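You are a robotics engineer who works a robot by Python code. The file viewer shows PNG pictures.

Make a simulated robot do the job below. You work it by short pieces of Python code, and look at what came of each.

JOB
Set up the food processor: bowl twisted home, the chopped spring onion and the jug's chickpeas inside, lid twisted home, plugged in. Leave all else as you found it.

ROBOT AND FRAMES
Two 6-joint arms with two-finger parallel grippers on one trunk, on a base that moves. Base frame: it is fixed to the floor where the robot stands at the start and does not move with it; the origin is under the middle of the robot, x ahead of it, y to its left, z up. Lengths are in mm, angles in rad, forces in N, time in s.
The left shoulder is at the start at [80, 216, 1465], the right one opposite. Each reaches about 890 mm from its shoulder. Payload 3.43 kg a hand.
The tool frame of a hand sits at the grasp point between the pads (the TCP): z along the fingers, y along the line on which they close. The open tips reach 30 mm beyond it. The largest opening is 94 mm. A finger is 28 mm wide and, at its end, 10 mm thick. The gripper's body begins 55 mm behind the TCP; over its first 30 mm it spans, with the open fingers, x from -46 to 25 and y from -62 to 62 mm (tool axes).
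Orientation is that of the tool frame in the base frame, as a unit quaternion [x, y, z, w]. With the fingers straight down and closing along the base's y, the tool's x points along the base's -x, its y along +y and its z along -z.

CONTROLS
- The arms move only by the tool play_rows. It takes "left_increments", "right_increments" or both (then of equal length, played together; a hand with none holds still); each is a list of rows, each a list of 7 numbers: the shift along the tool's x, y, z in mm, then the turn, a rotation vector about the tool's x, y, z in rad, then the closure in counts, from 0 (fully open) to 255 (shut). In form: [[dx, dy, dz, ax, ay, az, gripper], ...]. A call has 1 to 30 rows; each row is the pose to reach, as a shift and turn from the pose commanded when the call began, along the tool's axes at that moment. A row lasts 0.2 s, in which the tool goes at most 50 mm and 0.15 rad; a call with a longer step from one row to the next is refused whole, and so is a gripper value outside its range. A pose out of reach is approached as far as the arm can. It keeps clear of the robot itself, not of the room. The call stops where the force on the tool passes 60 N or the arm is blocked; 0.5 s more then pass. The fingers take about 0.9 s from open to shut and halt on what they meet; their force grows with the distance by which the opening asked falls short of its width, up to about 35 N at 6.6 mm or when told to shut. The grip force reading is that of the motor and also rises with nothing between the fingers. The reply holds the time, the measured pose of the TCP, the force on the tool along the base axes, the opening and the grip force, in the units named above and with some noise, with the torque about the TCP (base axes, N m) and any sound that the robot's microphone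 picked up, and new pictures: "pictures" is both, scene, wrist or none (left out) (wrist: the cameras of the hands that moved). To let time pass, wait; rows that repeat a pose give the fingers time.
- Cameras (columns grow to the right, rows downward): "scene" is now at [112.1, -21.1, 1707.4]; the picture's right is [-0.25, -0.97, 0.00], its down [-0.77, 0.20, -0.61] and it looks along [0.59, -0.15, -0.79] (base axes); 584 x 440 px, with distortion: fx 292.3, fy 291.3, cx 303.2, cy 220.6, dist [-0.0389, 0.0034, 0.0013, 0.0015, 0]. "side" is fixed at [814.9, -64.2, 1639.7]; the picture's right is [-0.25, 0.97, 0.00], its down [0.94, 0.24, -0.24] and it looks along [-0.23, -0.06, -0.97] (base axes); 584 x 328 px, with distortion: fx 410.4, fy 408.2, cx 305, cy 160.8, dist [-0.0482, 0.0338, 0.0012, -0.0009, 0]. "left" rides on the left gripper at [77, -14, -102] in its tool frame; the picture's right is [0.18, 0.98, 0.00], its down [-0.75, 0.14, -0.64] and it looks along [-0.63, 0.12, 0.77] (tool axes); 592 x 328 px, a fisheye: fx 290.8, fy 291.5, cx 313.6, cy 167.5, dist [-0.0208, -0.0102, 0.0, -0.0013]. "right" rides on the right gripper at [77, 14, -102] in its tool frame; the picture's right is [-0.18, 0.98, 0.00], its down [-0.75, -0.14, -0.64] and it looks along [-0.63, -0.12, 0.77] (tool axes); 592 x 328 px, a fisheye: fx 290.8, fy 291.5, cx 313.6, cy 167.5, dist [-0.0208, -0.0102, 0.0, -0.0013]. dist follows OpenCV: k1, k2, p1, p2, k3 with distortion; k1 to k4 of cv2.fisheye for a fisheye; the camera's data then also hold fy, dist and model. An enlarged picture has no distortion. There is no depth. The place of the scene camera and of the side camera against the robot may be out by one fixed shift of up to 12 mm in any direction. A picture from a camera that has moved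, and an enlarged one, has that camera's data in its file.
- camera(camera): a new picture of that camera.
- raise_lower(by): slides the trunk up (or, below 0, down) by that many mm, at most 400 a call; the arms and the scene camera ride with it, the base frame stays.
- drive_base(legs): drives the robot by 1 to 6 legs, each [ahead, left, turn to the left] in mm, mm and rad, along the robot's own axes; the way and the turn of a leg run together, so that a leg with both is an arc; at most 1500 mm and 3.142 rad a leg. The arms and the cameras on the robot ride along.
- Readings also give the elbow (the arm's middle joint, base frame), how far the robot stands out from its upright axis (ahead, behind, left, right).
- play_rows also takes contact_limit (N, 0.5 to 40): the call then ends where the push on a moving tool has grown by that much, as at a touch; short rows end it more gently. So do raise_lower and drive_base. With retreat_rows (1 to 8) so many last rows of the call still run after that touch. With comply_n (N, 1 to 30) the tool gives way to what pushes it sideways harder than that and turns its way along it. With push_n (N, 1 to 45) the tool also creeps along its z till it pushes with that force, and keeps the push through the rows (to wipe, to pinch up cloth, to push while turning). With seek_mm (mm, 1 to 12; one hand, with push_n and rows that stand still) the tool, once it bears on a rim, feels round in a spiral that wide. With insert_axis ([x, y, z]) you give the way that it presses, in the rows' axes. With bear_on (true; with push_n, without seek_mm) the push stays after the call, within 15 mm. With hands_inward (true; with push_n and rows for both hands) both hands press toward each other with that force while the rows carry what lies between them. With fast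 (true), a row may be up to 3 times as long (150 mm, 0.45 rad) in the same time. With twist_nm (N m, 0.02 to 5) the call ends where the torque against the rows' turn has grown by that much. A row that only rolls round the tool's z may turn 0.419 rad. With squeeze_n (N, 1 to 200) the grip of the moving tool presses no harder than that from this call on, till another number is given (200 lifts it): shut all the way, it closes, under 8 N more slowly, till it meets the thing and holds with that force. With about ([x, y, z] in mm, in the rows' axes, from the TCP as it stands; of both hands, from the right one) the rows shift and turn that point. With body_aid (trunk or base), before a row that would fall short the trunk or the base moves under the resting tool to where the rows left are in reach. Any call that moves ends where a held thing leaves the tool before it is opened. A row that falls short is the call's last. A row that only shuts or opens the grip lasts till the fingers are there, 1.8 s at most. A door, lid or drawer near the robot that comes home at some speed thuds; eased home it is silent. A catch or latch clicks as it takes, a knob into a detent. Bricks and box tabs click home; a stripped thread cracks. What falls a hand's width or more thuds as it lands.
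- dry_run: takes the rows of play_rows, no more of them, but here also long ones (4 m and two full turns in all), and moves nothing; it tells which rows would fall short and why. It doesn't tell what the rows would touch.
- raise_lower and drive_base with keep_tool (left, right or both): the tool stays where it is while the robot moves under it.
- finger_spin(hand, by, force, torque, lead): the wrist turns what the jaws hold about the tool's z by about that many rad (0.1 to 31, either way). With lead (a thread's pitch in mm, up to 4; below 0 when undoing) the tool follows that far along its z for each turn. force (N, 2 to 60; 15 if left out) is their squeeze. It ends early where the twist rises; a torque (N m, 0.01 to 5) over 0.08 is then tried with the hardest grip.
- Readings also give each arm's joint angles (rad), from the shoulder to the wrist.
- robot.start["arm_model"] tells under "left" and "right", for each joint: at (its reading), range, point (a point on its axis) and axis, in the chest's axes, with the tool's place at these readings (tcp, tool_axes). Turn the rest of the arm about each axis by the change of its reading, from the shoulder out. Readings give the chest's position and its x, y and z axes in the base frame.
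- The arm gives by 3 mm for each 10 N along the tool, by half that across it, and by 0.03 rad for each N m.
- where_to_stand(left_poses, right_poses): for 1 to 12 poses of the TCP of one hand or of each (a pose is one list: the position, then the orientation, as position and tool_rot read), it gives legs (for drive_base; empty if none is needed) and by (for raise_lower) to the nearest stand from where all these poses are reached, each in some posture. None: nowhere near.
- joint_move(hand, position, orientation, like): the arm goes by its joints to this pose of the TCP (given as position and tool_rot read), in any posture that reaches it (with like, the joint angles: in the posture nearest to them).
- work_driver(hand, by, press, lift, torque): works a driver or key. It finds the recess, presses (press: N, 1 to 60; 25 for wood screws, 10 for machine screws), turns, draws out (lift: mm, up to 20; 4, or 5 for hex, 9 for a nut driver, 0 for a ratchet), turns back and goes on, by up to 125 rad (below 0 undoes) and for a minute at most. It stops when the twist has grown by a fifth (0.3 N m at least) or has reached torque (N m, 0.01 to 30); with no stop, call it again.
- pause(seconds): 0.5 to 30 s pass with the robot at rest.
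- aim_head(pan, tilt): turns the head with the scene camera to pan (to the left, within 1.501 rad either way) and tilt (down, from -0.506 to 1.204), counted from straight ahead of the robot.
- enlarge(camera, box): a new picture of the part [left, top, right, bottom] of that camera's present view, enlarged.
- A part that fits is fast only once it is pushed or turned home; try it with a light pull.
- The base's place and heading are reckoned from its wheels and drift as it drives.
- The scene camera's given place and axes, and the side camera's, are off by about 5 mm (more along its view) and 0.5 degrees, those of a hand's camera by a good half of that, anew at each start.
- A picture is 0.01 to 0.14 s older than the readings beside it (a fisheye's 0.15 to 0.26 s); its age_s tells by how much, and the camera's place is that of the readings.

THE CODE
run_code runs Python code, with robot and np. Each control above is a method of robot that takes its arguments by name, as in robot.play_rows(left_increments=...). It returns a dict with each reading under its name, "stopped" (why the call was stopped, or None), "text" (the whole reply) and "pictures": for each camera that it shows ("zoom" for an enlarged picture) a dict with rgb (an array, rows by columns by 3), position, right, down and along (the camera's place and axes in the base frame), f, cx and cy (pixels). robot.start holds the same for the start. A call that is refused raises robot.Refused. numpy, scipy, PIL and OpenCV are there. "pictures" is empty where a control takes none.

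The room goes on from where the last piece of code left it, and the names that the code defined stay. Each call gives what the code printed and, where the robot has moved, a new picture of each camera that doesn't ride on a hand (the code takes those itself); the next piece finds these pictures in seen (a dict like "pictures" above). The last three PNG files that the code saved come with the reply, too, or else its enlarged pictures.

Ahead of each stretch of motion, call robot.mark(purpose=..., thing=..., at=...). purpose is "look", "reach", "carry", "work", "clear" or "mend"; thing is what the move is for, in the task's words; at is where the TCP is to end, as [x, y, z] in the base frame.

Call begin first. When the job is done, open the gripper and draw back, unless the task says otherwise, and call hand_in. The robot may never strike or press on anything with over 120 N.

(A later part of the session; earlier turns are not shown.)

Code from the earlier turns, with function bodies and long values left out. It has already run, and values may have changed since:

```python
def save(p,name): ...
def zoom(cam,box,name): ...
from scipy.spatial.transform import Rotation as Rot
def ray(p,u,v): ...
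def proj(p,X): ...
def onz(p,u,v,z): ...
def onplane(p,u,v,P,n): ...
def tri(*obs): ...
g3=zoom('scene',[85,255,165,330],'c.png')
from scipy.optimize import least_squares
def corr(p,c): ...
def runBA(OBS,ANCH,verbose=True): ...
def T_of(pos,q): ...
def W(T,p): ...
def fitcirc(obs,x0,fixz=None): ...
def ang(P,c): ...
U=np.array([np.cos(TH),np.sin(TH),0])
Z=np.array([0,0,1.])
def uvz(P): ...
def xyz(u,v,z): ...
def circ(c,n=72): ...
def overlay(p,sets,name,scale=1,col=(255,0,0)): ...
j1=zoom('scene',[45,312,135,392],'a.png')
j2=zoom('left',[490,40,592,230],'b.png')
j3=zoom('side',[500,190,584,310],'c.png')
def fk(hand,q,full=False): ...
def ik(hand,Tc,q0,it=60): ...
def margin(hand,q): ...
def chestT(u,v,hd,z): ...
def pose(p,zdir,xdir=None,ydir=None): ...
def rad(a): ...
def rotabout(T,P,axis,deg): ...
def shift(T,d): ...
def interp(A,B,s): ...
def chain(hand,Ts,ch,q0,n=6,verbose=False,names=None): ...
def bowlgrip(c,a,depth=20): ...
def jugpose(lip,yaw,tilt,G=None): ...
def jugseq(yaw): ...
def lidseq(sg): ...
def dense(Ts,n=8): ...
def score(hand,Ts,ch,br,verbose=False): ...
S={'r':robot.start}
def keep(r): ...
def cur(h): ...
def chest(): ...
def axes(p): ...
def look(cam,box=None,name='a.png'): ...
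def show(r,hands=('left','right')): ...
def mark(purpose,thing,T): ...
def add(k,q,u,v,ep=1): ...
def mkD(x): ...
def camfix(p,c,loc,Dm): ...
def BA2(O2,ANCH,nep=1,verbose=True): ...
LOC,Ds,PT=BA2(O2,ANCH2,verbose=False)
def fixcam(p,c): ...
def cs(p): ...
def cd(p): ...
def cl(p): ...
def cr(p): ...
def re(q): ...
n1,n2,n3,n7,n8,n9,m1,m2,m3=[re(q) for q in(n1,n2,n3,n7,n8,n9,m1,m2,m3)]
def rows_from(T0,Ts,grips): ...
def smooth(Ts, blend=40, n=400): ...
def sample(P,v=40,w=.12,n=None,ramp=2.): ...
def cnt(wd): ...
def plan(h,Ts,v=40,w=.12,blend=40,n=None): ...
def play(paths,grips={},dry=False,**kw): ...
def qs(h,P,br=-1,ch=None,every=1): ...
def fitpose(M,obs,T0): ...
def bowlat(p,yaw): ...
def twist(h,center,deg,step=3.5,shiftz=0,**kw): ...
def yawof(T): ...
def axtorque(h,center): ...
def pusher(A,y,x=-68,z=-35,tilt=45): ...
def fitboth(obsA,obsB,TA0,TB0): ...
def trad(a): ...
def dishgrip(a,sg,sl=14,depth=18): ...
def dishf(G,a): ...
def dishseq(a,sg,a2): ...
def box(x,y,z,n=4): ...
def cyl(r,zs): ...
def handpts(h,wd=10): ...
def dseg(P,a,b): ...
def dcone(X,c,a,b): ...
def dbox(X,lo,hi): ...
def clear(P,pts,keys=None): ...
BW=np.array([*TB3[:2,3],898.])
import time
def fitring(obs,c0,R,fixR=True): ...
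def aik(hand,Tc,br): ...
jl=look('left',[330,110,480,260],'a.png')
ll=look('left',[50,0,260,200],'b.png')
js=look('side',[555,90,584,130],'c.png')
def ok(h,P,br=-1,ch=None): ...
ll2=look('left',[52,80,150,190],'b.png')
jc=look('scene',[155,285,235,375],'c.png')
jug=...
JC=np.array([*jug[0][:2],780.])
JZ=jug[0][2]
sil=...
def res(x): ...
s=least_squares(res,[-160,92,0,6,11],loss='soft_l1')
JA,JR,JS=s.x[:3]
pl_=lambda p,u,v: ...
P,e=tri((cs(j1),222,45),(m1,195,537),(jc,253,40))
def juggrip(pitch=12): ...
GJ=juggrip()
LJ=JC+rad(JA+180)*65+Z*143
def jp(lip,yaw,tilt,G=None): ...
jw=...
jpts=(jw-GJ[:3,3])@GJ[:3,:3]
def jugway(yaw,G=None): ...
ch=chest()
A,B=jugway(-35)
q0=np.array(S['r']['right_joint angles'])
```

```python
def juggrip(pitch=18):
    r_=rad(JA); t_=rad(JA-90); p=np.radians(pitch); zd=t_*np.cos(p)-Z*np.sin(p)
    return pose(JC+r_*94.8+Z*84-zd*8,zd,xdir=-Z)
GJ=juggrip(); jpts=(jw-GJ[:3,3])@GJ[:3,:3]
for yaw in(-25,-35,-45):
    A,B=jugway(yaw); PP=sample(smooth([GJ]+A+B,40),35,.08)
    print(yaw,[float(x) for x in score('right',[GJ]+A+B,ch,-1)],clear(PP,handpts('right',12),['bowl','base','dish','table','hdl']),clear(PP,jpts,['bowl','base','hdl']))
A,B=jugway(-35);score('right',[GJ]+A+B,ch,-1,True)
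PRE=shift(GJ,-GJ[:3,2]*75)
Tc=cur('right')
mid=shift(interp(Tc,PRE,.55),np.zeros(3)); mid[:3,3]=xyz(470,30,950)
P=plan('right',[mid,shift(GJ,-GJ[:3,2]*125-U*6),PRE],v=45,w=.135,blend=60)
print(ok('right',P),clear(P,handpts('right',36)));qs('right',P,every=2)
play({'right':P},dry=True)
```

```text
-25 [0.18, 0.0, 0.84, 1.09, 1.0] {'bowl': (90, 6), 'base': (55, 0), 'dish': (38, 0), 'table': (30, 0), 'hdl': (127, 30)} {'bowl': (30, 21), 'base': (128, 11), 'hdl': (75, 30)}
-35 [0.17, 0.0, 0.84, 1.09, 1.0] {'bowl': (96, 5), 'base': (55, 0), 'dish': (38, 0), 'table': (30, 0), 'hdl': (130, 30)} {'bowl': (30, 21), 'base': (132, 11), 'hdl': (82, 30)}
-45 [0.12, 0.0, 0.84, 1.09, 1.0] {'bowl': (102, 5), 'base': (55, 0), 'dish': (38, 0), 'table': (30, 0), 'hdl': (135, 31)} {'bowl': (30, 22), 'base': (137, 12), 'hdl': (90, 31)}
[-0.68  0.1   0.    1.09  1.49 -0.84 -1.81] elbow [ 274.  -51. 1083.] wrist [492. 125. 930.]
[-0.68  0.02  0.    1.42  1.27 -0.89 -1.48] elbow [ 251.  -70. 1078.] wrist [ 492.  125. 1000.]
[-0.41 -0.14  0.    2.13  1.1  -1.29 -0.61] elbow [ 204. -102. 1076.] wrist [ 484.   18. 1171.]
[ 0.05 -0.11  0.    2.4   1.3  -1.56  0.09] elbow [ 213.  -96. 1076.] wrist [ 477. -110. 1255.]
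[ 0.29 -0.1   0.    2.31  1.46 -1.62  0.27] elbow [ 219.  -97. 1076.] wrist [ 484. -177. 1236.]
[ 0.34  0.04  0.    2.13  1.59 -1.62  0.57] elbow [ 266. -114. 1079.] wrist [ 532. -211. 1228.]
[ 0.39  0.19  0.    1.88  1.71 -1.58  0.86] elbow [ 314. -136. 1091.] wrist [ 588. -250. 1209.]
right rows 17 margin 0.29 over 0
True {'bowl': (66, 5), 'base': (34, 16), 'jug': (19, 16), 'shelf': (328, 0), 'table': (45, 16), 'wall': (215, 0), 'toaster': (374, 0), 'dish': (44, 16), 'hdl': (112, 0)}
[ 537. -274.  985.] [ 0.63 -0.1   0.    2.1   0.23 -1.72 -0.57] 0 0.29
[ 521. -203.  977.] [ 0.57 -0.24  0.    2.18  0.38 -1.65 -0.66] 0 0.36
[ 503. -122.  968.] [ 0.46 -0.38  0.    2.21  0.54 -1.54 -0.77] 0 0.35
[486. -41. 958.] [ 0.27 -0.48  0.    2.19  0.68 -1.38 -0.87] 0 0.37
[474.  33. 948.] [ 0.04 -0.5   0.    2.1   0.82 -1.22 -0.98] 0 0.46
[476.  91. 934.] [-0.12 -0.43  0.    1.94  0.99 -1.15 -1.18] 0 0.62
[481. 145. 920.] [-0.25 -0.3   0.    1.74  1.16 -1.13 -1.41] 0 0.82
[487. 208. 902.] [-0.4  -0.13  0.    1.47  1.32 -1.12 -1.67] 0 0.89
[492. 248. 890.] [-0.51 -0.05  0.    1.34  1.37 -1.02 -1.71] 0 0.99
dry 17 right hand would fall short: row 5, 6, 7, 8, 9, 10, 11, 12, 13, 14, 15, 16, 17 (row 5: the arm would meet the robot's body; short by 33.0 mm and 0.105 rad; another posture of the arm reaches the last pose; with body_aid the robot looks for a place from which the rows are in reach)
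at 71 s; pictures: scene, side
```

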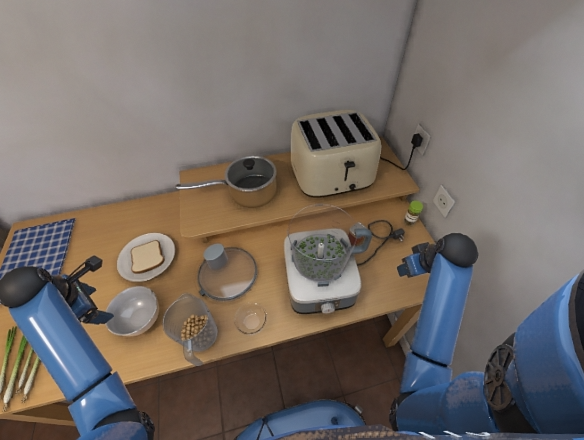

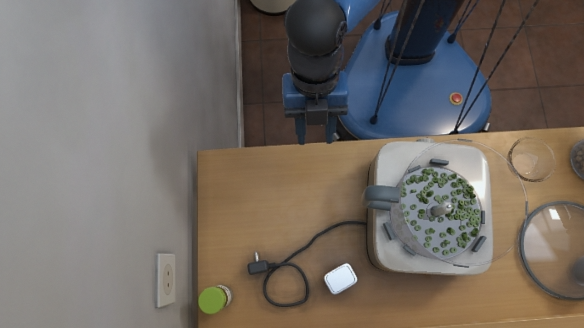

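```python
mid=interp(Tc,PRE,.62); mid[:3,3]=xyz(505,-70,965)
mid2=interp(Tc,PRE,.95); mid2[:3,3]=xyz(495,140,925)
P=plan('right',[mid,mid2,PRE],v=45,w=.135,blend=70)
print(ok('right',P),clear(P,handpts('right',32)));qs('right',P,every=2)
play({'right':P},dry=True)
A,B=jugway(-30)
play({'right':P[::2]+[PRE,GJ]+sample(smooth([GJ]+A+B,40),70,.2)},dry=True)
```

```text
right rows 18 margin 0.286 over 0
True {'bowl': (50, 7), 'base': (30, 13), 'jug': (21, 17), 'shelf': (327, 1), 'table': (45, 17), 'wall': (211, 0), 'toaster': (373, 0), 'dish': (44, 17), 'hdl': (106, 3)}
[ 538. -278.  986.] [ 0.63 -0.09  0.    2.1   0.23 -1.72 -0.58] 0 0.29
[ 531. -234.  982.] [ 0.64 -0.16  0.    2.13  0.41 -1.7  -0.72] 0 0.31
[ 523. -183.  976.] [ 0.64 -0.23  0.    2.13  0.59 -1.68 -0.89] 0 0.32
[ 515. -133.  971.] [ 0.6  -0.28  0.    2.09  0.76 -1.68 -1.07] 0 0.32
[507. -79. 965.] [ 0.52 -0.31  0.    2.02  0.91 -1.67 -1.23] 0 0.33
[502.  -2. 952.] [ 0.3  -0.32  0.    1.92  1.04 -1.57 -1.36] 0 0.44
[498.  82. 936.] [ 0.02 -0.28  0.    1.78  1.16 -1.4  -1.48] 0 0.61
[494. 166. 916.] [-0.26 -0.19  0.    1.58  1.27 -1.22 -1.61] 0 0.79
[493. 238. 893.] [-0.48 -0.07  0.    1.38  1.35 -1.04 -1.7 ] 0 0.97
dry 18 every row is in reach
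dry 26 every row is in reach
at 71 s; pictures: scene, side
```

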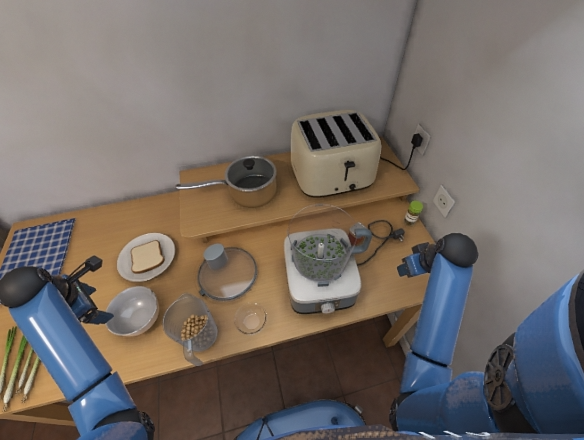

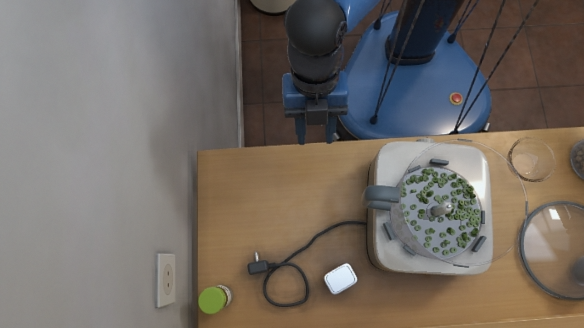

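```python
mark('reach','jug of chickpeas',GJ)
r=play({'right':P},{'right':cnt(29)})
time.sleep(.3)
a=look('right',[130,0,480,260],None)
r_=rad(JA)
bar=[[JC+r_*(JR+JS*(z-80)+s_)+Z*z for z in range(25,130,4)] for s_ in(-5.5,5.5)]
overlay(a,bar+[circ([*JC[:2],JZ,59])],'a.png',1.4); c=look('scene',[155,285,275,385],'c.png')
```

```text
t 75.0 stopped None
right uvz [492.6 249.3 890.6] F [0.6, -0.5, -0.1] M [-0.03, -0.01, -0.02] w 29.1 g 0.0 q [-0.508, -0.058, 0.0, 1.356, 1.363, -1.018, -1.7]
chest z 1440.0 ["right joints allow a turn about the tool's z of: [4.712, -1.222]"]
at 75 s; pictures: scene, side, a.png, c.png
```

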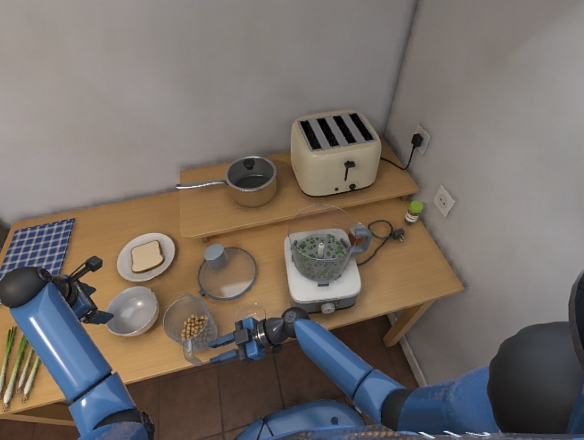

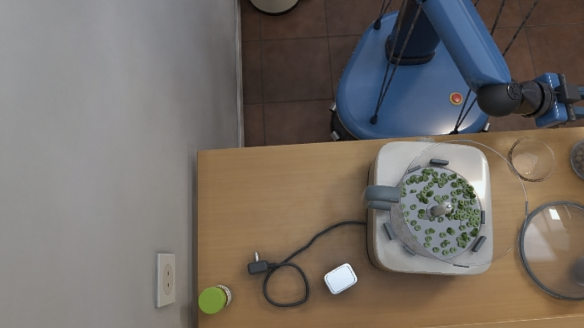

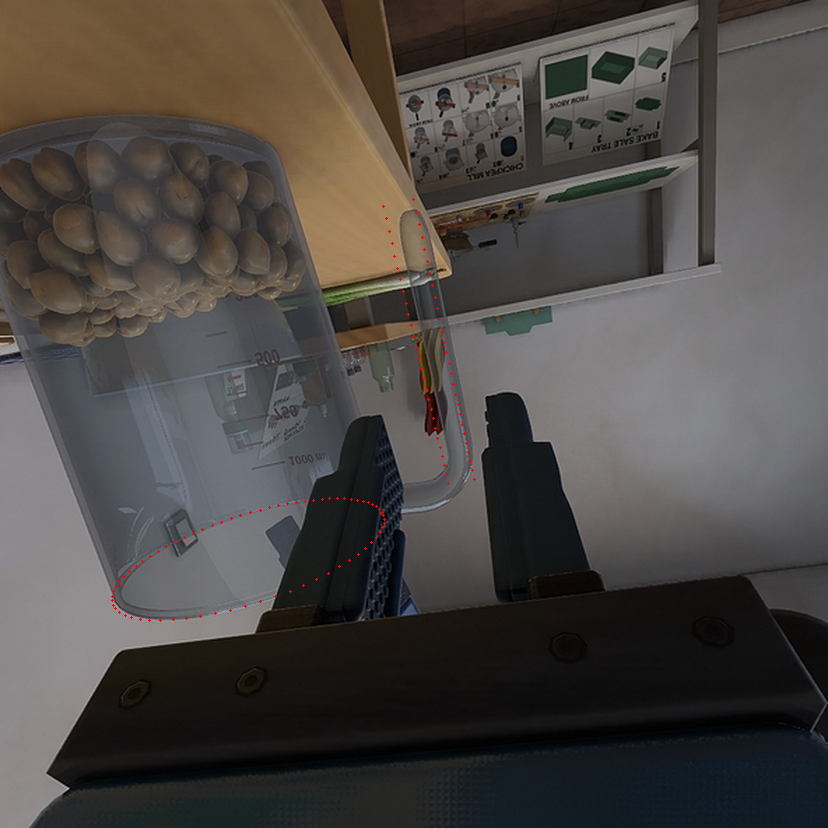

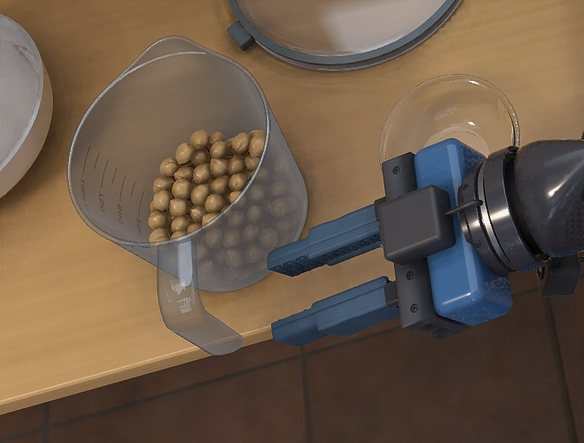

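```python
GJ=shift(juggrip(),rad(JA)*1.4)
P=plan('right',[shift(GJ,-GJ[:3,2]*40),GJ],v=25,blend=15)
r=play({'right':P+[GJ]*3},{'right':[cnt(29)]*len(P)+[255]*3})
print((np.linalg.inv(GJ)@cur('right'))[:3,3])
Tg=cur('right'); TJgrasp=Tg.copy()
a=look('right',[130,0,480,260],'a.png'); c=look('scene',[155,285,275,385],'c.png')
```

```text
t 77.3 stopped None
right uvz [493.8 319.9 864.7] F [-1.1, 0.2, 1.1] M [-0.05, -0.08, 0.0] w 13.3 g 34.6 q [-0.686, 0.096, 0.0, 1.093, 1.484, -0.833, -1.81]
chest z 1440.0 ["right joints allow a turn about the tool's z of: [4.712, -1.047]"]
[ 1.58 -2.57  0.88]
at 77 s; pictures: scene, side, a.png, c.png
```

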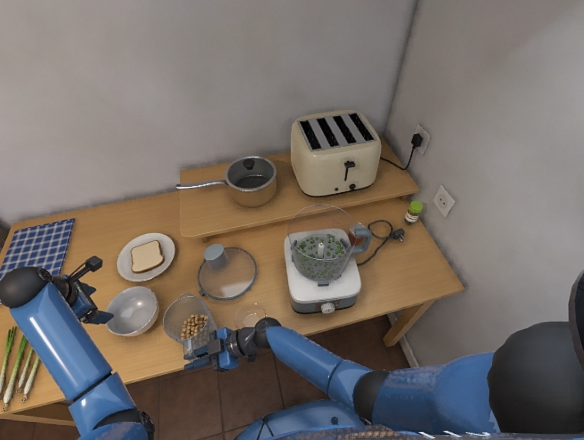

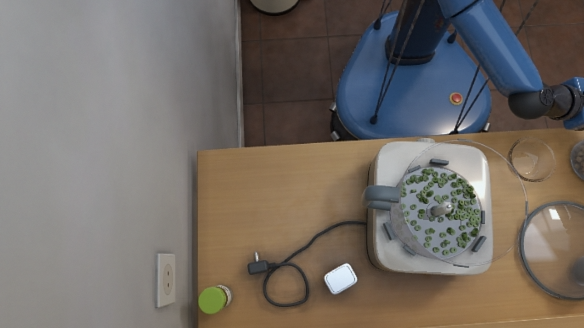

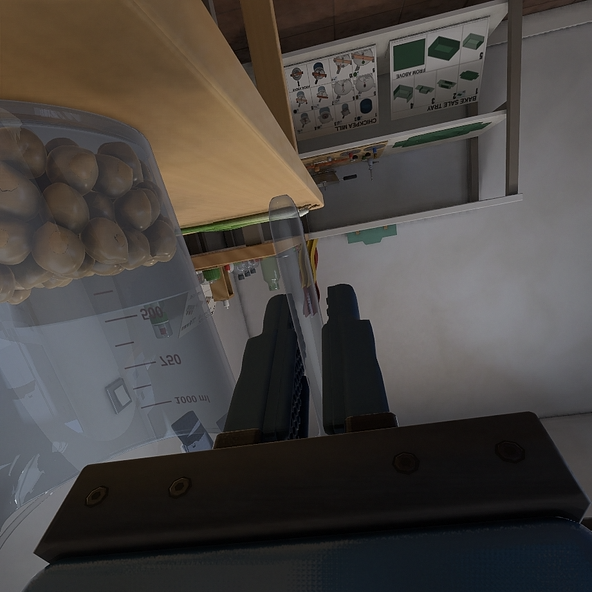

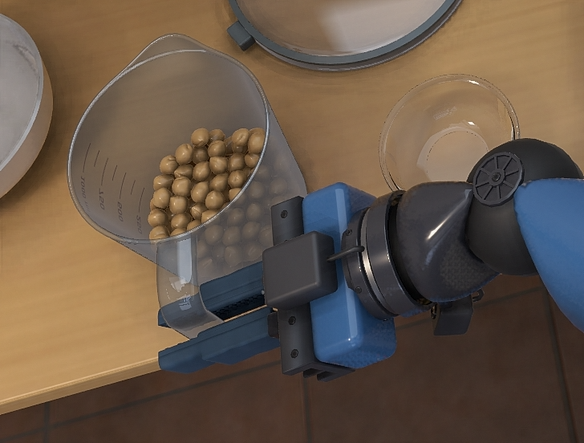

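```python
mark('carry','chickpeas in the jug',jugway(-30,TJgrasp)[0][-1])
r=play({'right':plan('right',[shift(Tg,Z*55)],v=22)})
time.sleep(.3)
a=look('right',[130,0,480,260],'a.png'); c=look('scene',[150,275,270,375],'c.png')
```

```text
t 78.8 stopped None
right uvz [491.5 320.3 921.8] F [-0.1, 0.5, -3.7] M [-0.13, 0.33, 0.0] w 13.3 g 34.6 q [-0.686, 0.019, 0.0, 1.372, 1.309, -0.867, -1.541]
chest z 1439.1 ["right joints allow a turn about the tool's z of: [4.538, -1.396]"]
at 79 s; pictures: scene, side, a.png, c.png
```

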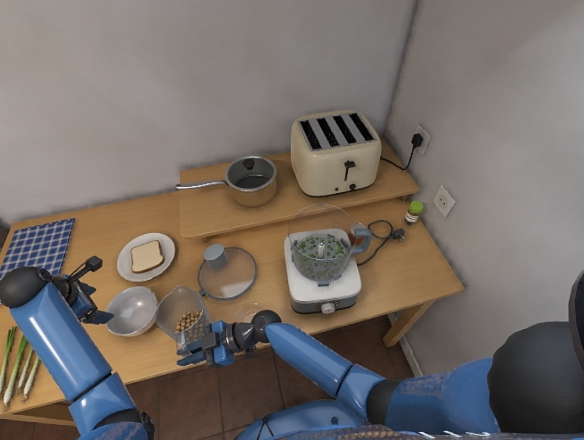

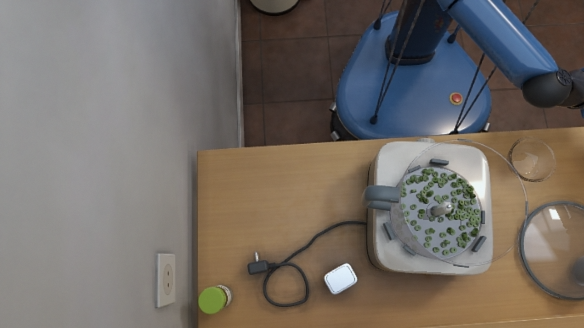

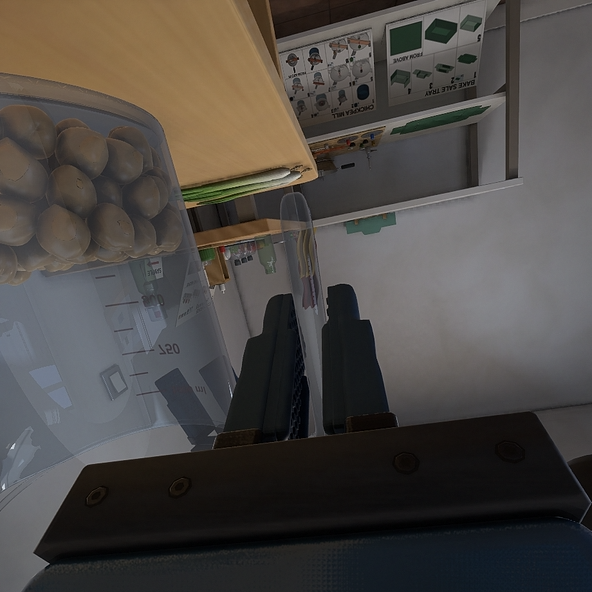

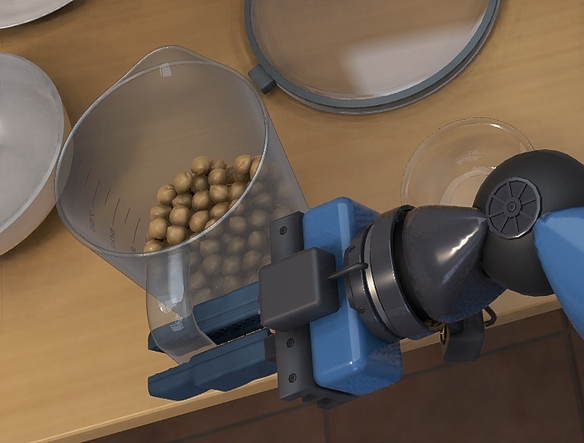

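```python
Tn=cur('right'); M0=Tn@np.linalg.inv(TJgrasp); piv=W(Tn,[0,0,8])
def jres(x):
    M=rotabout(rotabout(M0,piv,rad(JA-90),x[0]),piv,rad(JA),x[1]); M=rotabout(M,piv,Z,x[2])
    c_=W(M,[*JC[:2],JZ]);n_=M[:3,2]
    return [np.linalg.norm(onplane(c,u,v,c_,n_)-c_)-59.5 for u,v in[(55,190),(165,62),(266,130),(140,255),(225,210),(95,105)]]+[x[1]*.3,x[2]*.3]
s=least_squares(jres,[0,0,0]);print(s.x,s.fun.round(1))
M=rotabout(rotabout(rotabout(M0,piv,rad(JA-90),s.x[0]),piv,rad(JA),s.x[1]),piv,Z,s.x[2])
GJ2=np.linalg.inv(M)@Tn; jpts=(jw-GJ2[:3,3])@GJ2[:3,:3]
A,B=jugway(-30,GJ2)
P1=plan('right',[jp(LJ+Z*110+U*15,0,4,GJ2)]+A[1:],v=34,w=.08,blend=60)
print(ok('right',P1),clear(P1,handpts('right',13),['bowl','base','dish','table','hdl']),clear(P1,jpts,['bowl','base','hdl','shelf']))
play({'right':P1},dry=True)
```

```text
[ 5.59  3.89 -1.62] [ 0.5 -0.4 -0.1  1.3  0.1 -1.   1.2 -0.5]
right rows 20 margin 0.206 over 0
True {'bowl': (90, 4), 'base': (80, 0), 'dish': (60, 0), 'table': (84, 0), 'hdl': (189, 19)} {'bowl': (32, 19), 'base': (130, 10), 'hdl': (107, 19), 'shelf': (231, 0)}
dry 20 every row is in reach
at 79 s; pictures: scene, side
```

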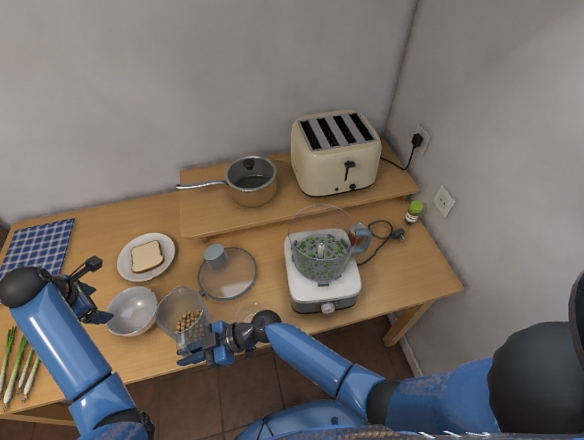

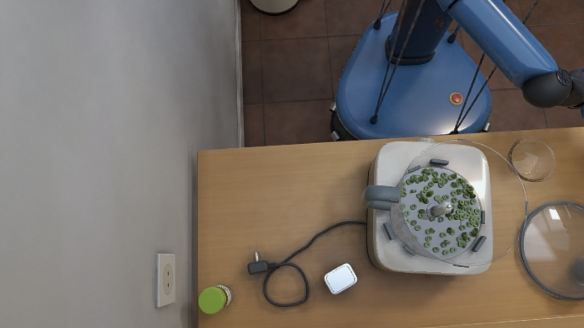

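```python
M=rotabout(rotabout(M0,piv,rad(JA-90),3.8),piv,rad(JA),1.5)
GJ2=np.linalg.inv(M)@Tn; jpts=(jw-GJ2[:3,3])@GJ2[:3,:3]
YJ=-30; dJ=rad(JA+180+YJ); B0=BW*[1,1,0]
A=[jp(LJ+Z*115+U*15,0,4,GJ2),jp(xyz(665,190,1115),YJ*.3,20,GJ2),jp(xyz(650,30,1140),YJ*.8,45,GJ2),jp(B0-dJ*48+Z*1100,YJ,58,GJ2)]
P1=plan('right',A,v=34,w=.08,blend=60)
print(ok('right',P1),clear(P1,handpts('right',13),['bowl','base','dish','table','hdl']),clear(P1,jpts,['bowl','base','hdl','shelf']))
rr=play({'right':P1},dry=True)
if 'every row' in rr['text'] and clear(P1,jpts,['bowl'])['bowl'][0]>20:
    r=play({'right':P1}); time.sleep(.3)
    a=look('right',None,'a.png'); b=look('side',[365,60,584,280],'b.png'); c=look('scene',[230,185,385,330],'c.png')
```

```text
right rows 19 margin 0.144 over 0
True {'bowl': (99, 4), 'base': (81, 0), 'dish': (60, 0), 'table': (84, 0), 'hdl': (203, 18)} {'bowl': (33, 18), 'base': (135, 10), 'hdl': (115, 18), 'shelf': (234, 0)}
dry 19 every row is in reach
t 83.0 stopped None
right uvz [ 524.9   13.2 1202.2] F [0.1, -0.2, -4.0] M [-0.01, 0.05, -0.03] w 13.0 g 35.2 q [0.319, -0.136, 0.0, 2.353, 1.459, -1.702, 0.016]
chest z 1439.1 ["right joints allow a turn about the tool's z of: [2.967, -2.967]"]
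at 84 s; pictures: scene, side, a.png, b.png, c.png
```

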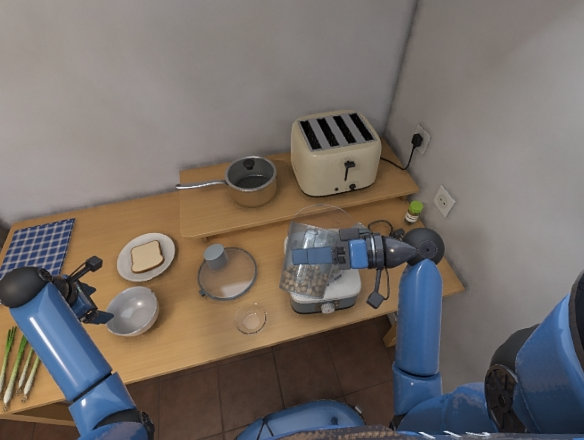

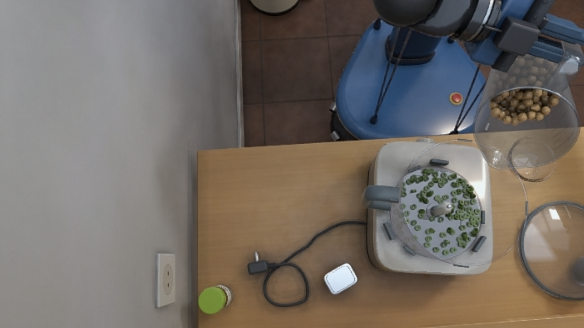

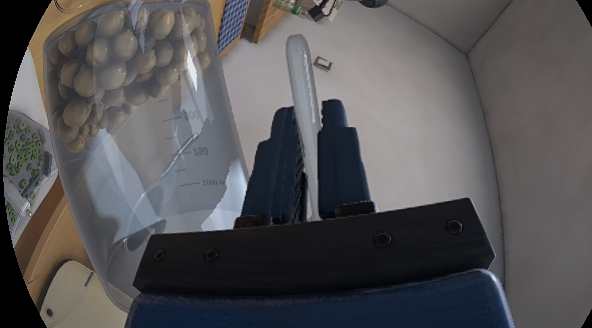

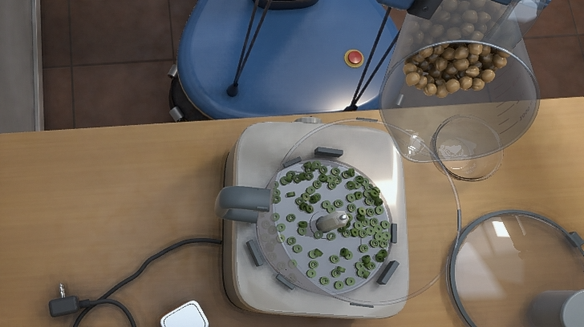

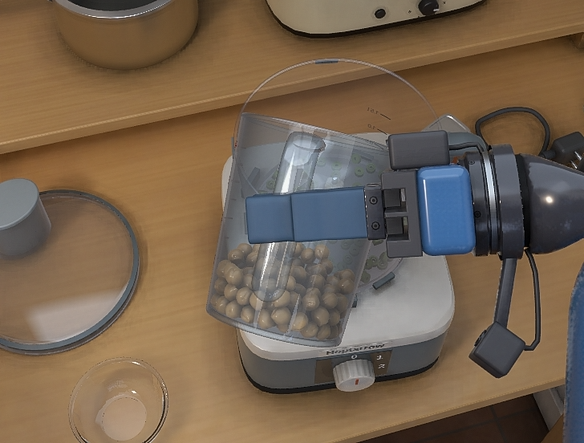

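```python
Tn=cur('right'); M0=Tn@np.linalg.inv(GJ2); piv=W(Tn,[0,0,8])
def jM(x): 
    S_=np.eye(4);S_[:3,:3]=Rot.from_rotvec(np.radians(x[:3])).as_matrix();S_[:3,3]=piv-S_[:3,:3]@piv+x[3:];return S_@M0
def jres(x):
    M=jM(x);c_=W(M,[*JC[:2],JZ]);n_=M[:3,2];cb=W(M,[*JC[:2],782])
    o=[np.linalg.norm(onplane(b,u,v,c_,n_)-c_)-59.5 for u,v in[(381,100),(460,41),(540,100),(480,157),(525,135),(405,62)]]
    o+=list((proj(c,W(M,JC+rad(JA)*96.2+Z*28))[0]-[270,298])*.3)
    return o+list(x[:3]*.2)+list(x[3:]*.5)
s=least_squares(jres,np.zeros(6));print(s.x,s.fun.round(1));M=jM(s.x)
print('lip',uvz(W(M,LJ))-uvz(B0),'planned',uvz(W(M0,LJ))-uvz(B0),'axis',uvz(M[:3,2]),uvz(M0[:3,2]))
sets=[np.array([W(M,p) for p in circ([*JC[:2],z,r_],60)]) for z,r_ in((JZ,59),(782,51))]+[[W(M,JC+rad(JA+180)*72+Z*142)]]
overlay(b,sets,'b.png',1.5);overlay(c,sets,'c.png',1.5)
```

```text
[0.44 0.84 1.36 0.53 0.83 0.73] [-0.7  0.9 -1.4 -0.3  0.4 -0.9  0.2  1.   0.1  0.2  0.3  0.3  0.4  0.4]
lip [ -38.     28.67 1098.54] planned [ -39.15   24.02 1099.95] axis [ 0.75 -0.41  0.53] [ 0.73 -0.42  0.54]
at 84 s; pictures: b.png, c.png
```

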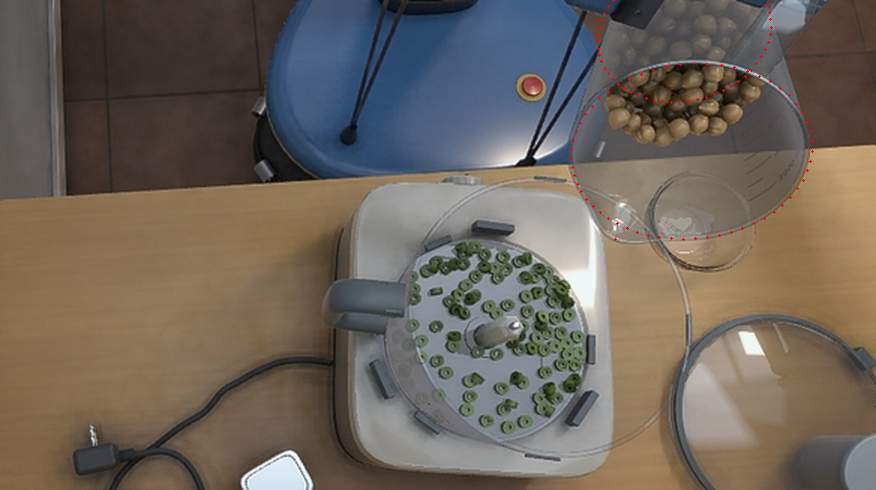

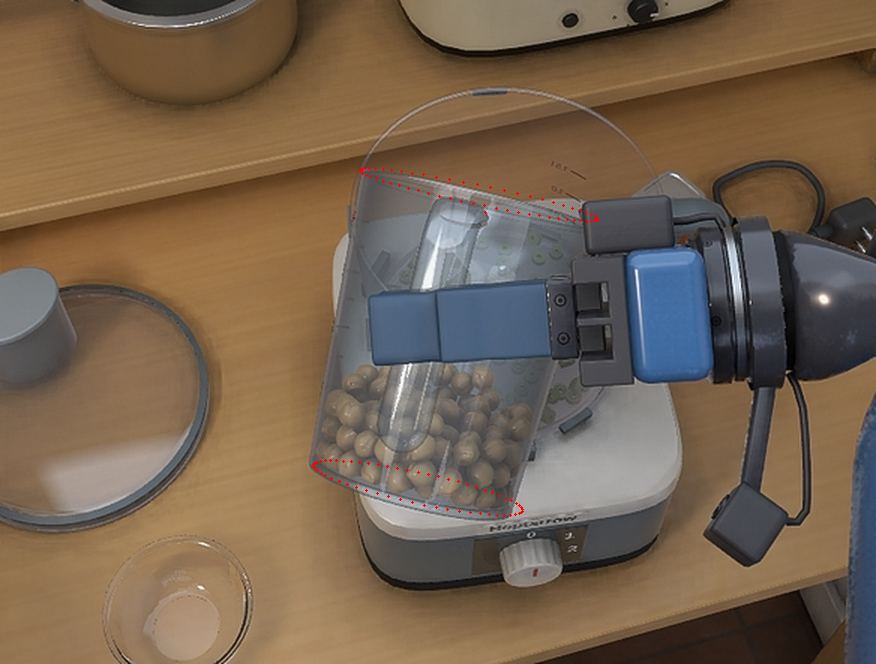

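```python
GJ2=np.linalg.inv(M)@Tn; jpts=(jw-GJ2[:3,3])@GJ2[:3,:3]
B=[jp(B0-dJ*40+Z*1075,YJ,75,GJ2),jp(B0-dJ*38+Z*1064,YJ,90,GJ2),jp(B0-dJ*38+Z*1061,YJ,113,GJ2)]
P2=plan('right',B,v=12,w=.042,blend=30)
print(ok('right',P2),clear(P2,handpts('right',13),['bowl','hdl']),clear(P2,jpts,['bowl','base','hdl']))
rr=play({'right':P2},dry=True)
if 'every row' in rr['text'] and len(P2)<=28 and clear(P2,jpts,['bowl'])['bowl'][0]>12:
    mark('work','chickpeas in the jug',B[-1])
    r=play({'right':P2+[P2[-1]]*2}); time.sleep(.3)
    a=look('right',None,'a.png'); b=look('side',[365,60,584,280],'b.png'); c=look('scene',[230,165,385,330],'c.png')
```

```text
right rows 25 margin 0.217 over 0
True {'bowl': (126, 24), 'hdl': (131, 24)} {'bowl': (27, 8), 'base': (138, 0), 'hdl': (74, 24)}
dry 25 every row is in reach
t 89.3 stopped None
right uvz [ 652.7  -62.4 1229.6] F [-0.4, -0.5, -1.7] M [-0.03, -0.05, -0.01] w 13.1 g 35.1 q [0.398, 0.236, 0.0, 1.843, 1.695, -1.667, 0.838]
chest z 1439.1 ["right joints allow a turn about the tool's z of: [2.094, -3.84]"]
at 90 s; pictures: scene, side, a.png, b.png, c.png
```

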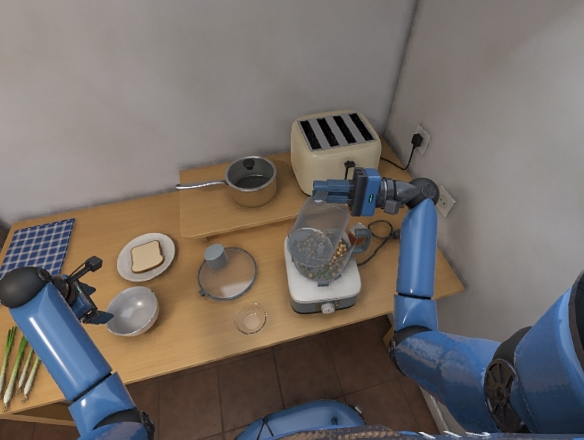

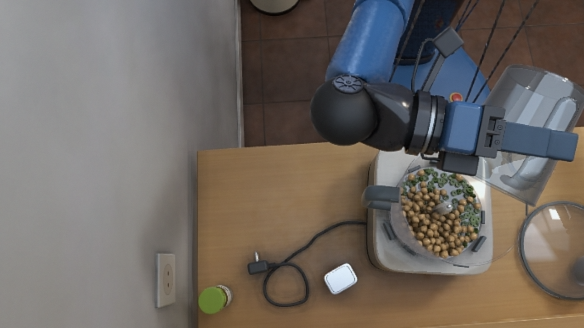

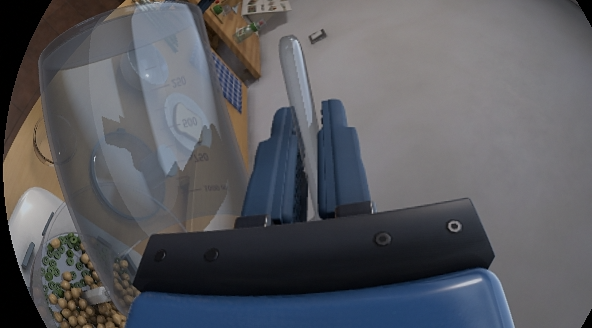

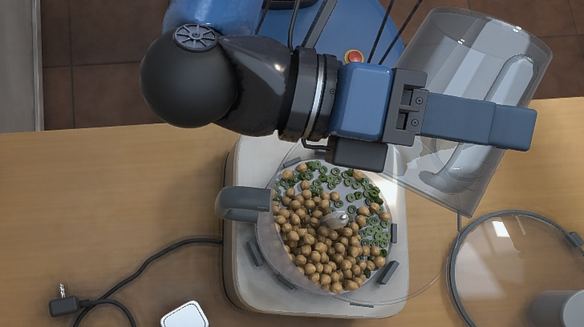

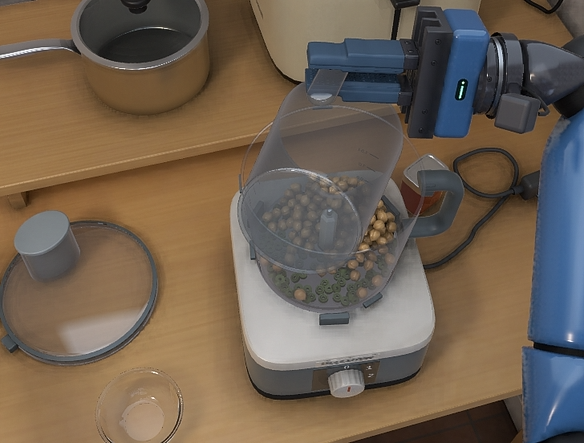

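```python
Gm=interp(GJ2,TJgrasp,.5)
A=[jp(B0-dJ*55+Z*1110,YJ,85,Gm),jp(xyz(650,50,1140),YJ*.8,52,Gm),jp(xyz(665,200,1105),YJ*.3,20,Gm),jp(LJ+Z*105+U*10,0,3,Gm),jp(LJ+Z*30,0,0,Gm)]
P=plan('right',A,v=42,w=.125,blend=55)
print(ok('right',P),clear(P,handpts('right',13),['bowl','base','dish','table','hdl']),clear(P,jpts,['bowl','base','hdl','shelf','dish']))
rr=play({'right':P},dry=True)
if 'every row' in rr['text'] and clear(P,jpts,['bowl'])['bowl'][0]>15:
    mark('carry','empty jug',TJgrasp)
    r=play({'right':P}); time.sleep(.3)
    a=look('right',[130,0,480,260],'a.png'); c=look('scene',[150,275,270,375],'c.png')
```

```text
right rows 21 margin 0.159 over 0
True {'bowl': (100, 15), 'base': (60, 20), 'dish': (38, 20), 'table': (47, 20), 'hdl': (135, 0)} {'bowl': (47, 0), 'base': (141, 12), 'hdl': (78, 0), 'shelf': (225, 20), 'dish': (53, 20)}
dry 21 every row is in reach
t 95.1 stopped None
right uvz [497.3 317.9 893.1] F [-0.4, 0.2, -0.6] M [-0.02, 0.15, -0.01] w 13.1 g 35.0 q [-0.679, 0.052, 0.0, 1.229, 1.436, -0.827, -1.747]
chest z 1439.1 ["right joints allow a turn about the tool's z of: [4.712, -1.222]"]
at 95 s; pictures: scene, side, a.png, c.png
```

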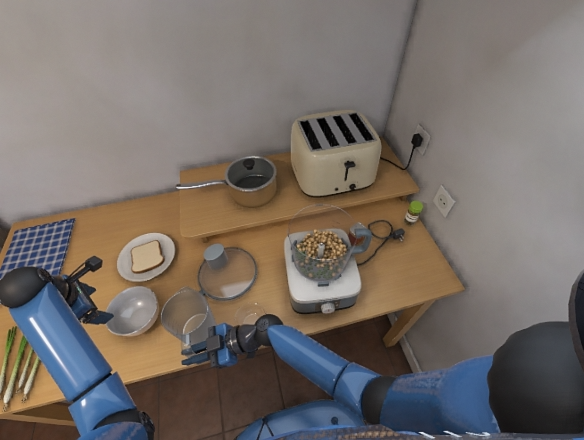

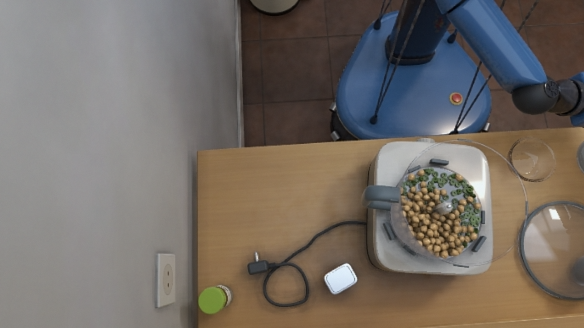

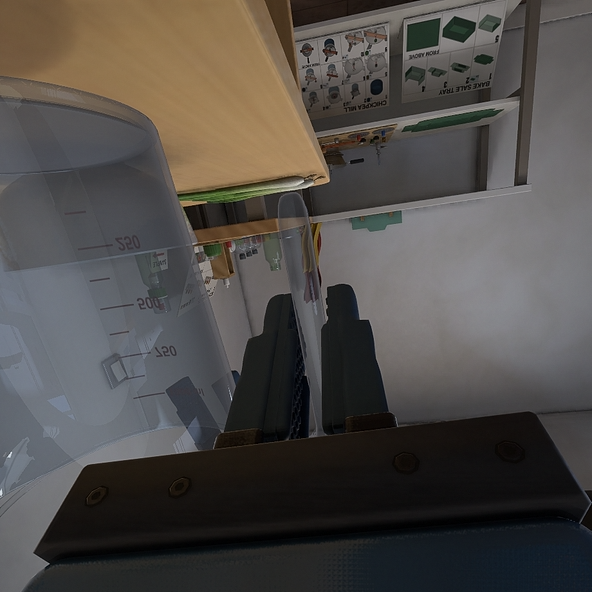

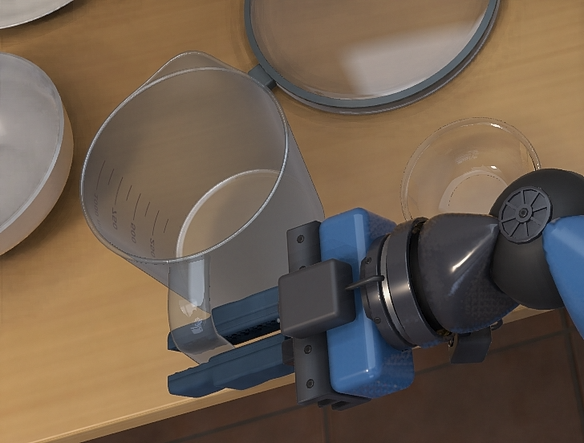

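```python
Tc=cur('right'); Te=interp(Gm,TJgrasp,.4)
P=[interp(Tc,shift(Te,-Z*6),s) for s in np.linspace(0,1,9)[1:]]
r=play({'right':P},contact_limit=4)
print(cur('right')[:3,3]-TJgrasp[:3,3])
a=look('right',[130,0,480,260],'a.png')
```

```text
t 97.3 stopped stopped in row 8 (right hand): the force on the tool changed by as much as was asked; the commanded pose now lies on the row's line, as far along as the tool got
right uvz [493.6 320.8 866.4] F [0.9, -0.3, -1.2] M [0.09, -0.06, 0.06] w 13.1 g 35.2 q [-0.696, 0.087, 0.0, 1.098, 1.517, -0.801, -1.866]
chest z 1439.0 ["right joints allow a turn about the tool's z of: [4.887, -1.047]", "stopped in row 8 (right hand): the force on the tool changed by as much as was asked; the commanded pose now lies on the row's line, as far along as the tool got"]
[-0.5  0.8  1.7]
at 97 s; pictures: scene, side, a.png
```

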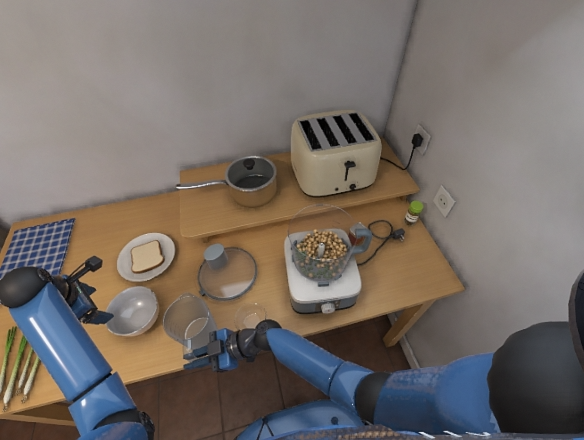

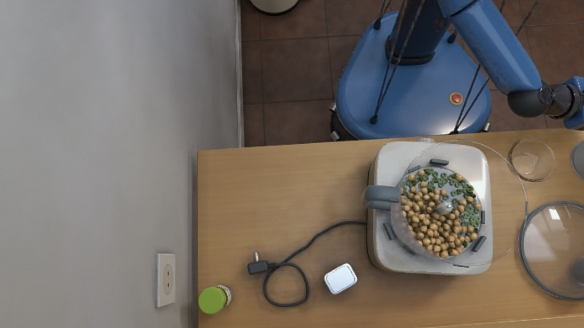

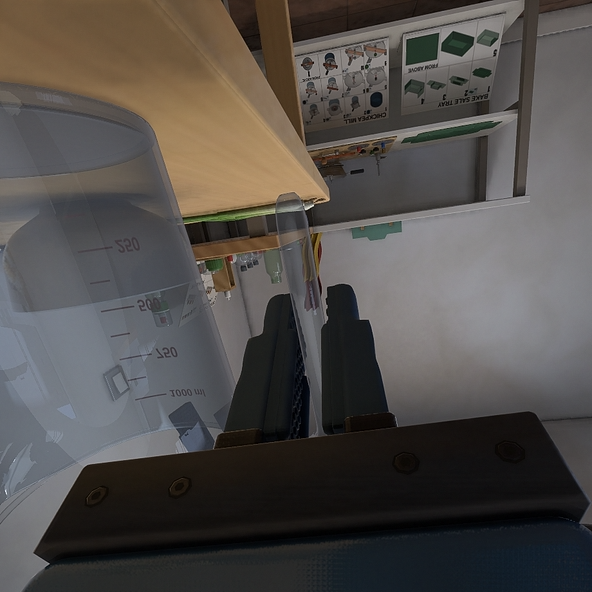

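```python
lc=look('scene',[190,235,265,305],'a.png'); hs=look('side',[350,170,440,230],'b.png'); hc_=look('scene',[335,205,395,270],'c.png')
lid=fitcirc([(cs(g3),[(108,265),(350,54),(474,150),(135,343)]),(m2,[(523,300),(250,69),(480,175),(440,440),(150,440),(380,100)]),(cd(j3),[(339,140),(450,31),(480,300),(375,65),(380,255),(530,52)]),(ll,[(216,390),(305,315),(486,460),(400,342),(240,460),(400,544)])],[680,400,800,97]);print('lid',lid)
cap=[(ll2,[(126,335),(200,283),(330,305),(440,375),(483,440),(410,490),(270,462),(160,390)]),(cs(g3),[(102,145),(195,56),(230,78),(135,163),(200,126),(140,85)]),(n3,[(188,85),(245,38),(268,58),(215,105),(250,88),(210,52)]),(cd(j3),[(546,218),(583,177),(583,267)])]
def res(x):
    o=[]
    for p,pts in cap:
        for u,v in pts:
            P=onz(p,u,v,x[2])-[x[0],x[1],0]; o.append((np.hypot(P@rad(x[3])/x[4],P@rad(x[3]+90)/x[5])-1)*30)
    return o
s=least_squares(res,[694,498,860,50,27,35],loss='soft_l1');print(s.x,s.fun.round(1)); TUBE=s.x
print(ang(TUBE,lid[0]),ang(PT['tab'],lid[0]))
```

```text
lid (array([660.13, 455.45, 794.57,  98.72]), np.float64(4.363488020367782))
[691.77 490.28 870.24  48.09  27.27  35.07] [ 0.4  0.2  1.9  0.3  0.2  0.4  1.9  0.7  0.3 -0.4  0.2 -0.8 -2.6 -2.  -0.6 -1.9  0.   2.1  0.4 -4.1 -3.1 -2.4  1.5]
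(47.7, 47.0) (138.9, 103.0)
at 97 s; pictures: a.png, b.png, c.png
```

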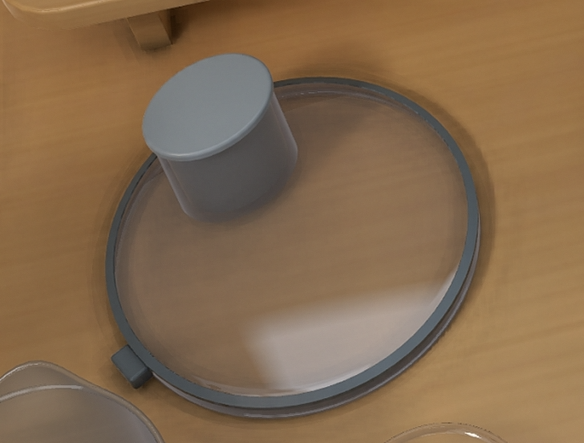

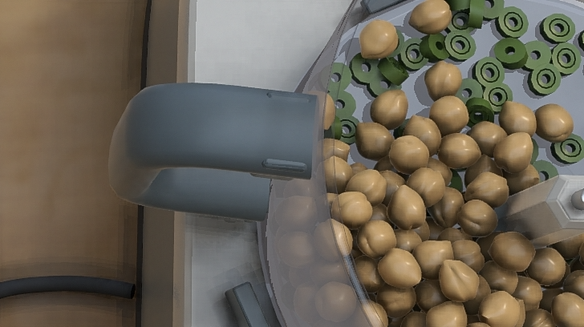

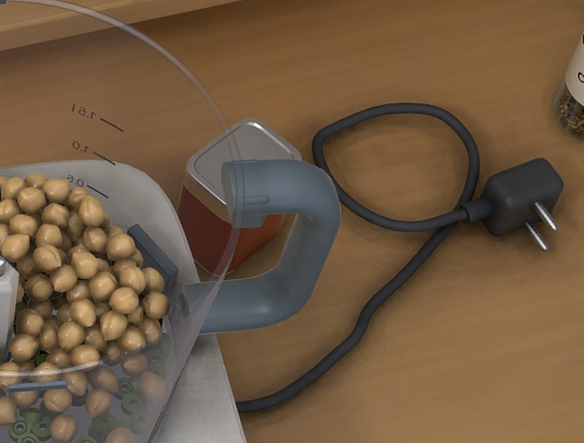

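```python
lid=fitcirc([(lc,[(106,270),(330,77),(477,205),(270,408),(400,367),(430,112),(135,350),(135,178)]),(m2,[(523,300),(250,69),(480,175),(440,440),(150,440),(380,100)]),(cd(j3),[(339,140),(450,31),(480,300),(375,62),(380,255),(530,52)])],[680,400,800,97]);print('lid',lid)
print(fitcirc([(ll,[(216,390),(305,315),(486,460),(400,342),(240,460),(400,544)])],[680,400,800,97],fixz=lid[0][2]))
cap=[(ll2,[(126,335),(200,283),(330,305),(440,375),(483,440),(410,490),(270,462),(160,390)]),(lc,[(143,125),(235,54),(272,80),(180,156),(245,122),(170,78)]),(cd(j3),[(546,218),(583,177),(583,267)]),(m2,[(310,473),(216,520),(396,520),(255,485)])]
s=least_squares(res,[694,498,860,50,27,35],loss='soft_l1');print(s.x,s.fun.round(1)); TUBE=s.x
print(ang(TUBE,lid[0]),ang(PT['tab'],lid[0]))
def ell(x,z,dr=0): 
    a=np.linspace(0,2*np.pi,60);return np.array([[x[0],x[1],z]])+np.outer(np.cos(a),rad(x[3]))*(x[4]+dr)+np.outer(np.sin(a),rad(x[3]+90))*(x[5]+dr)
sets=[circ(lid[0],120),ell(TUBE,TUBE[2]),ell(TUBE,800),circ([*lid[0][:2],780,lid[0][3]],120)]
overlay(lc,sets,'a.png',1.5);overlay(ll2,sets,'b.png',1.3)
for n_,(p1,p2) in dict(ridge_far=((285,163),(243,162)),ridge_near=((288,95),(248,199))).items():
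    P,e=tri((hs,*p1),(hc_,*p2));print(n_,ang(P,BW),P[2].round(1),e)
HA=-82.1
for u,v in[(341,210),(305,295),(298,212),(280,265)]:
    P=onplane(hc_,u,v,BW,rad(HA+90));print(ang(P,BW),P[2].round())
print([ang(onz(hs,u,v,1025),BW) for u,v in[(200,84),(200,170),(120,130)]])
```

```text
lid (array([659.9 , 455.  , 793.1 ,  98.37]), np.float64(3.842286347823645))
(array([659.95, 456.25, 793.1 , 100.95]), np.float64(0.6850587623380733))
[692.62 492.04 868.84  50.85  27.3   35.21] [ 0.3  1.   2.8  0.6  0.   0.6  1.9  0.4 -0.6 -2.4  0.9  0.6 -2.5 -1.8 -2.  -1.3 -0.1  0.3 -0.6 -0.3 -0.3]
(48.5, 49.4) (138.6, 103.2)
ridge_far (-76.9, 99.7) 1024.2 [0.31 0.31]
ridge_near (-87.7, 99.1) 1023.9 [1.35 1.35]
(-82.1, 142.7) 998.0
(-82.1, 139.3) 933.0
(-82.1, 124.4) 999.0
(-82.1, 123.6) 959.0
[(-86.8, 125.0), (-75.7, 123.6), (-80.1, 145.7)]
at 97 s; pictures: a.png, b.png
```

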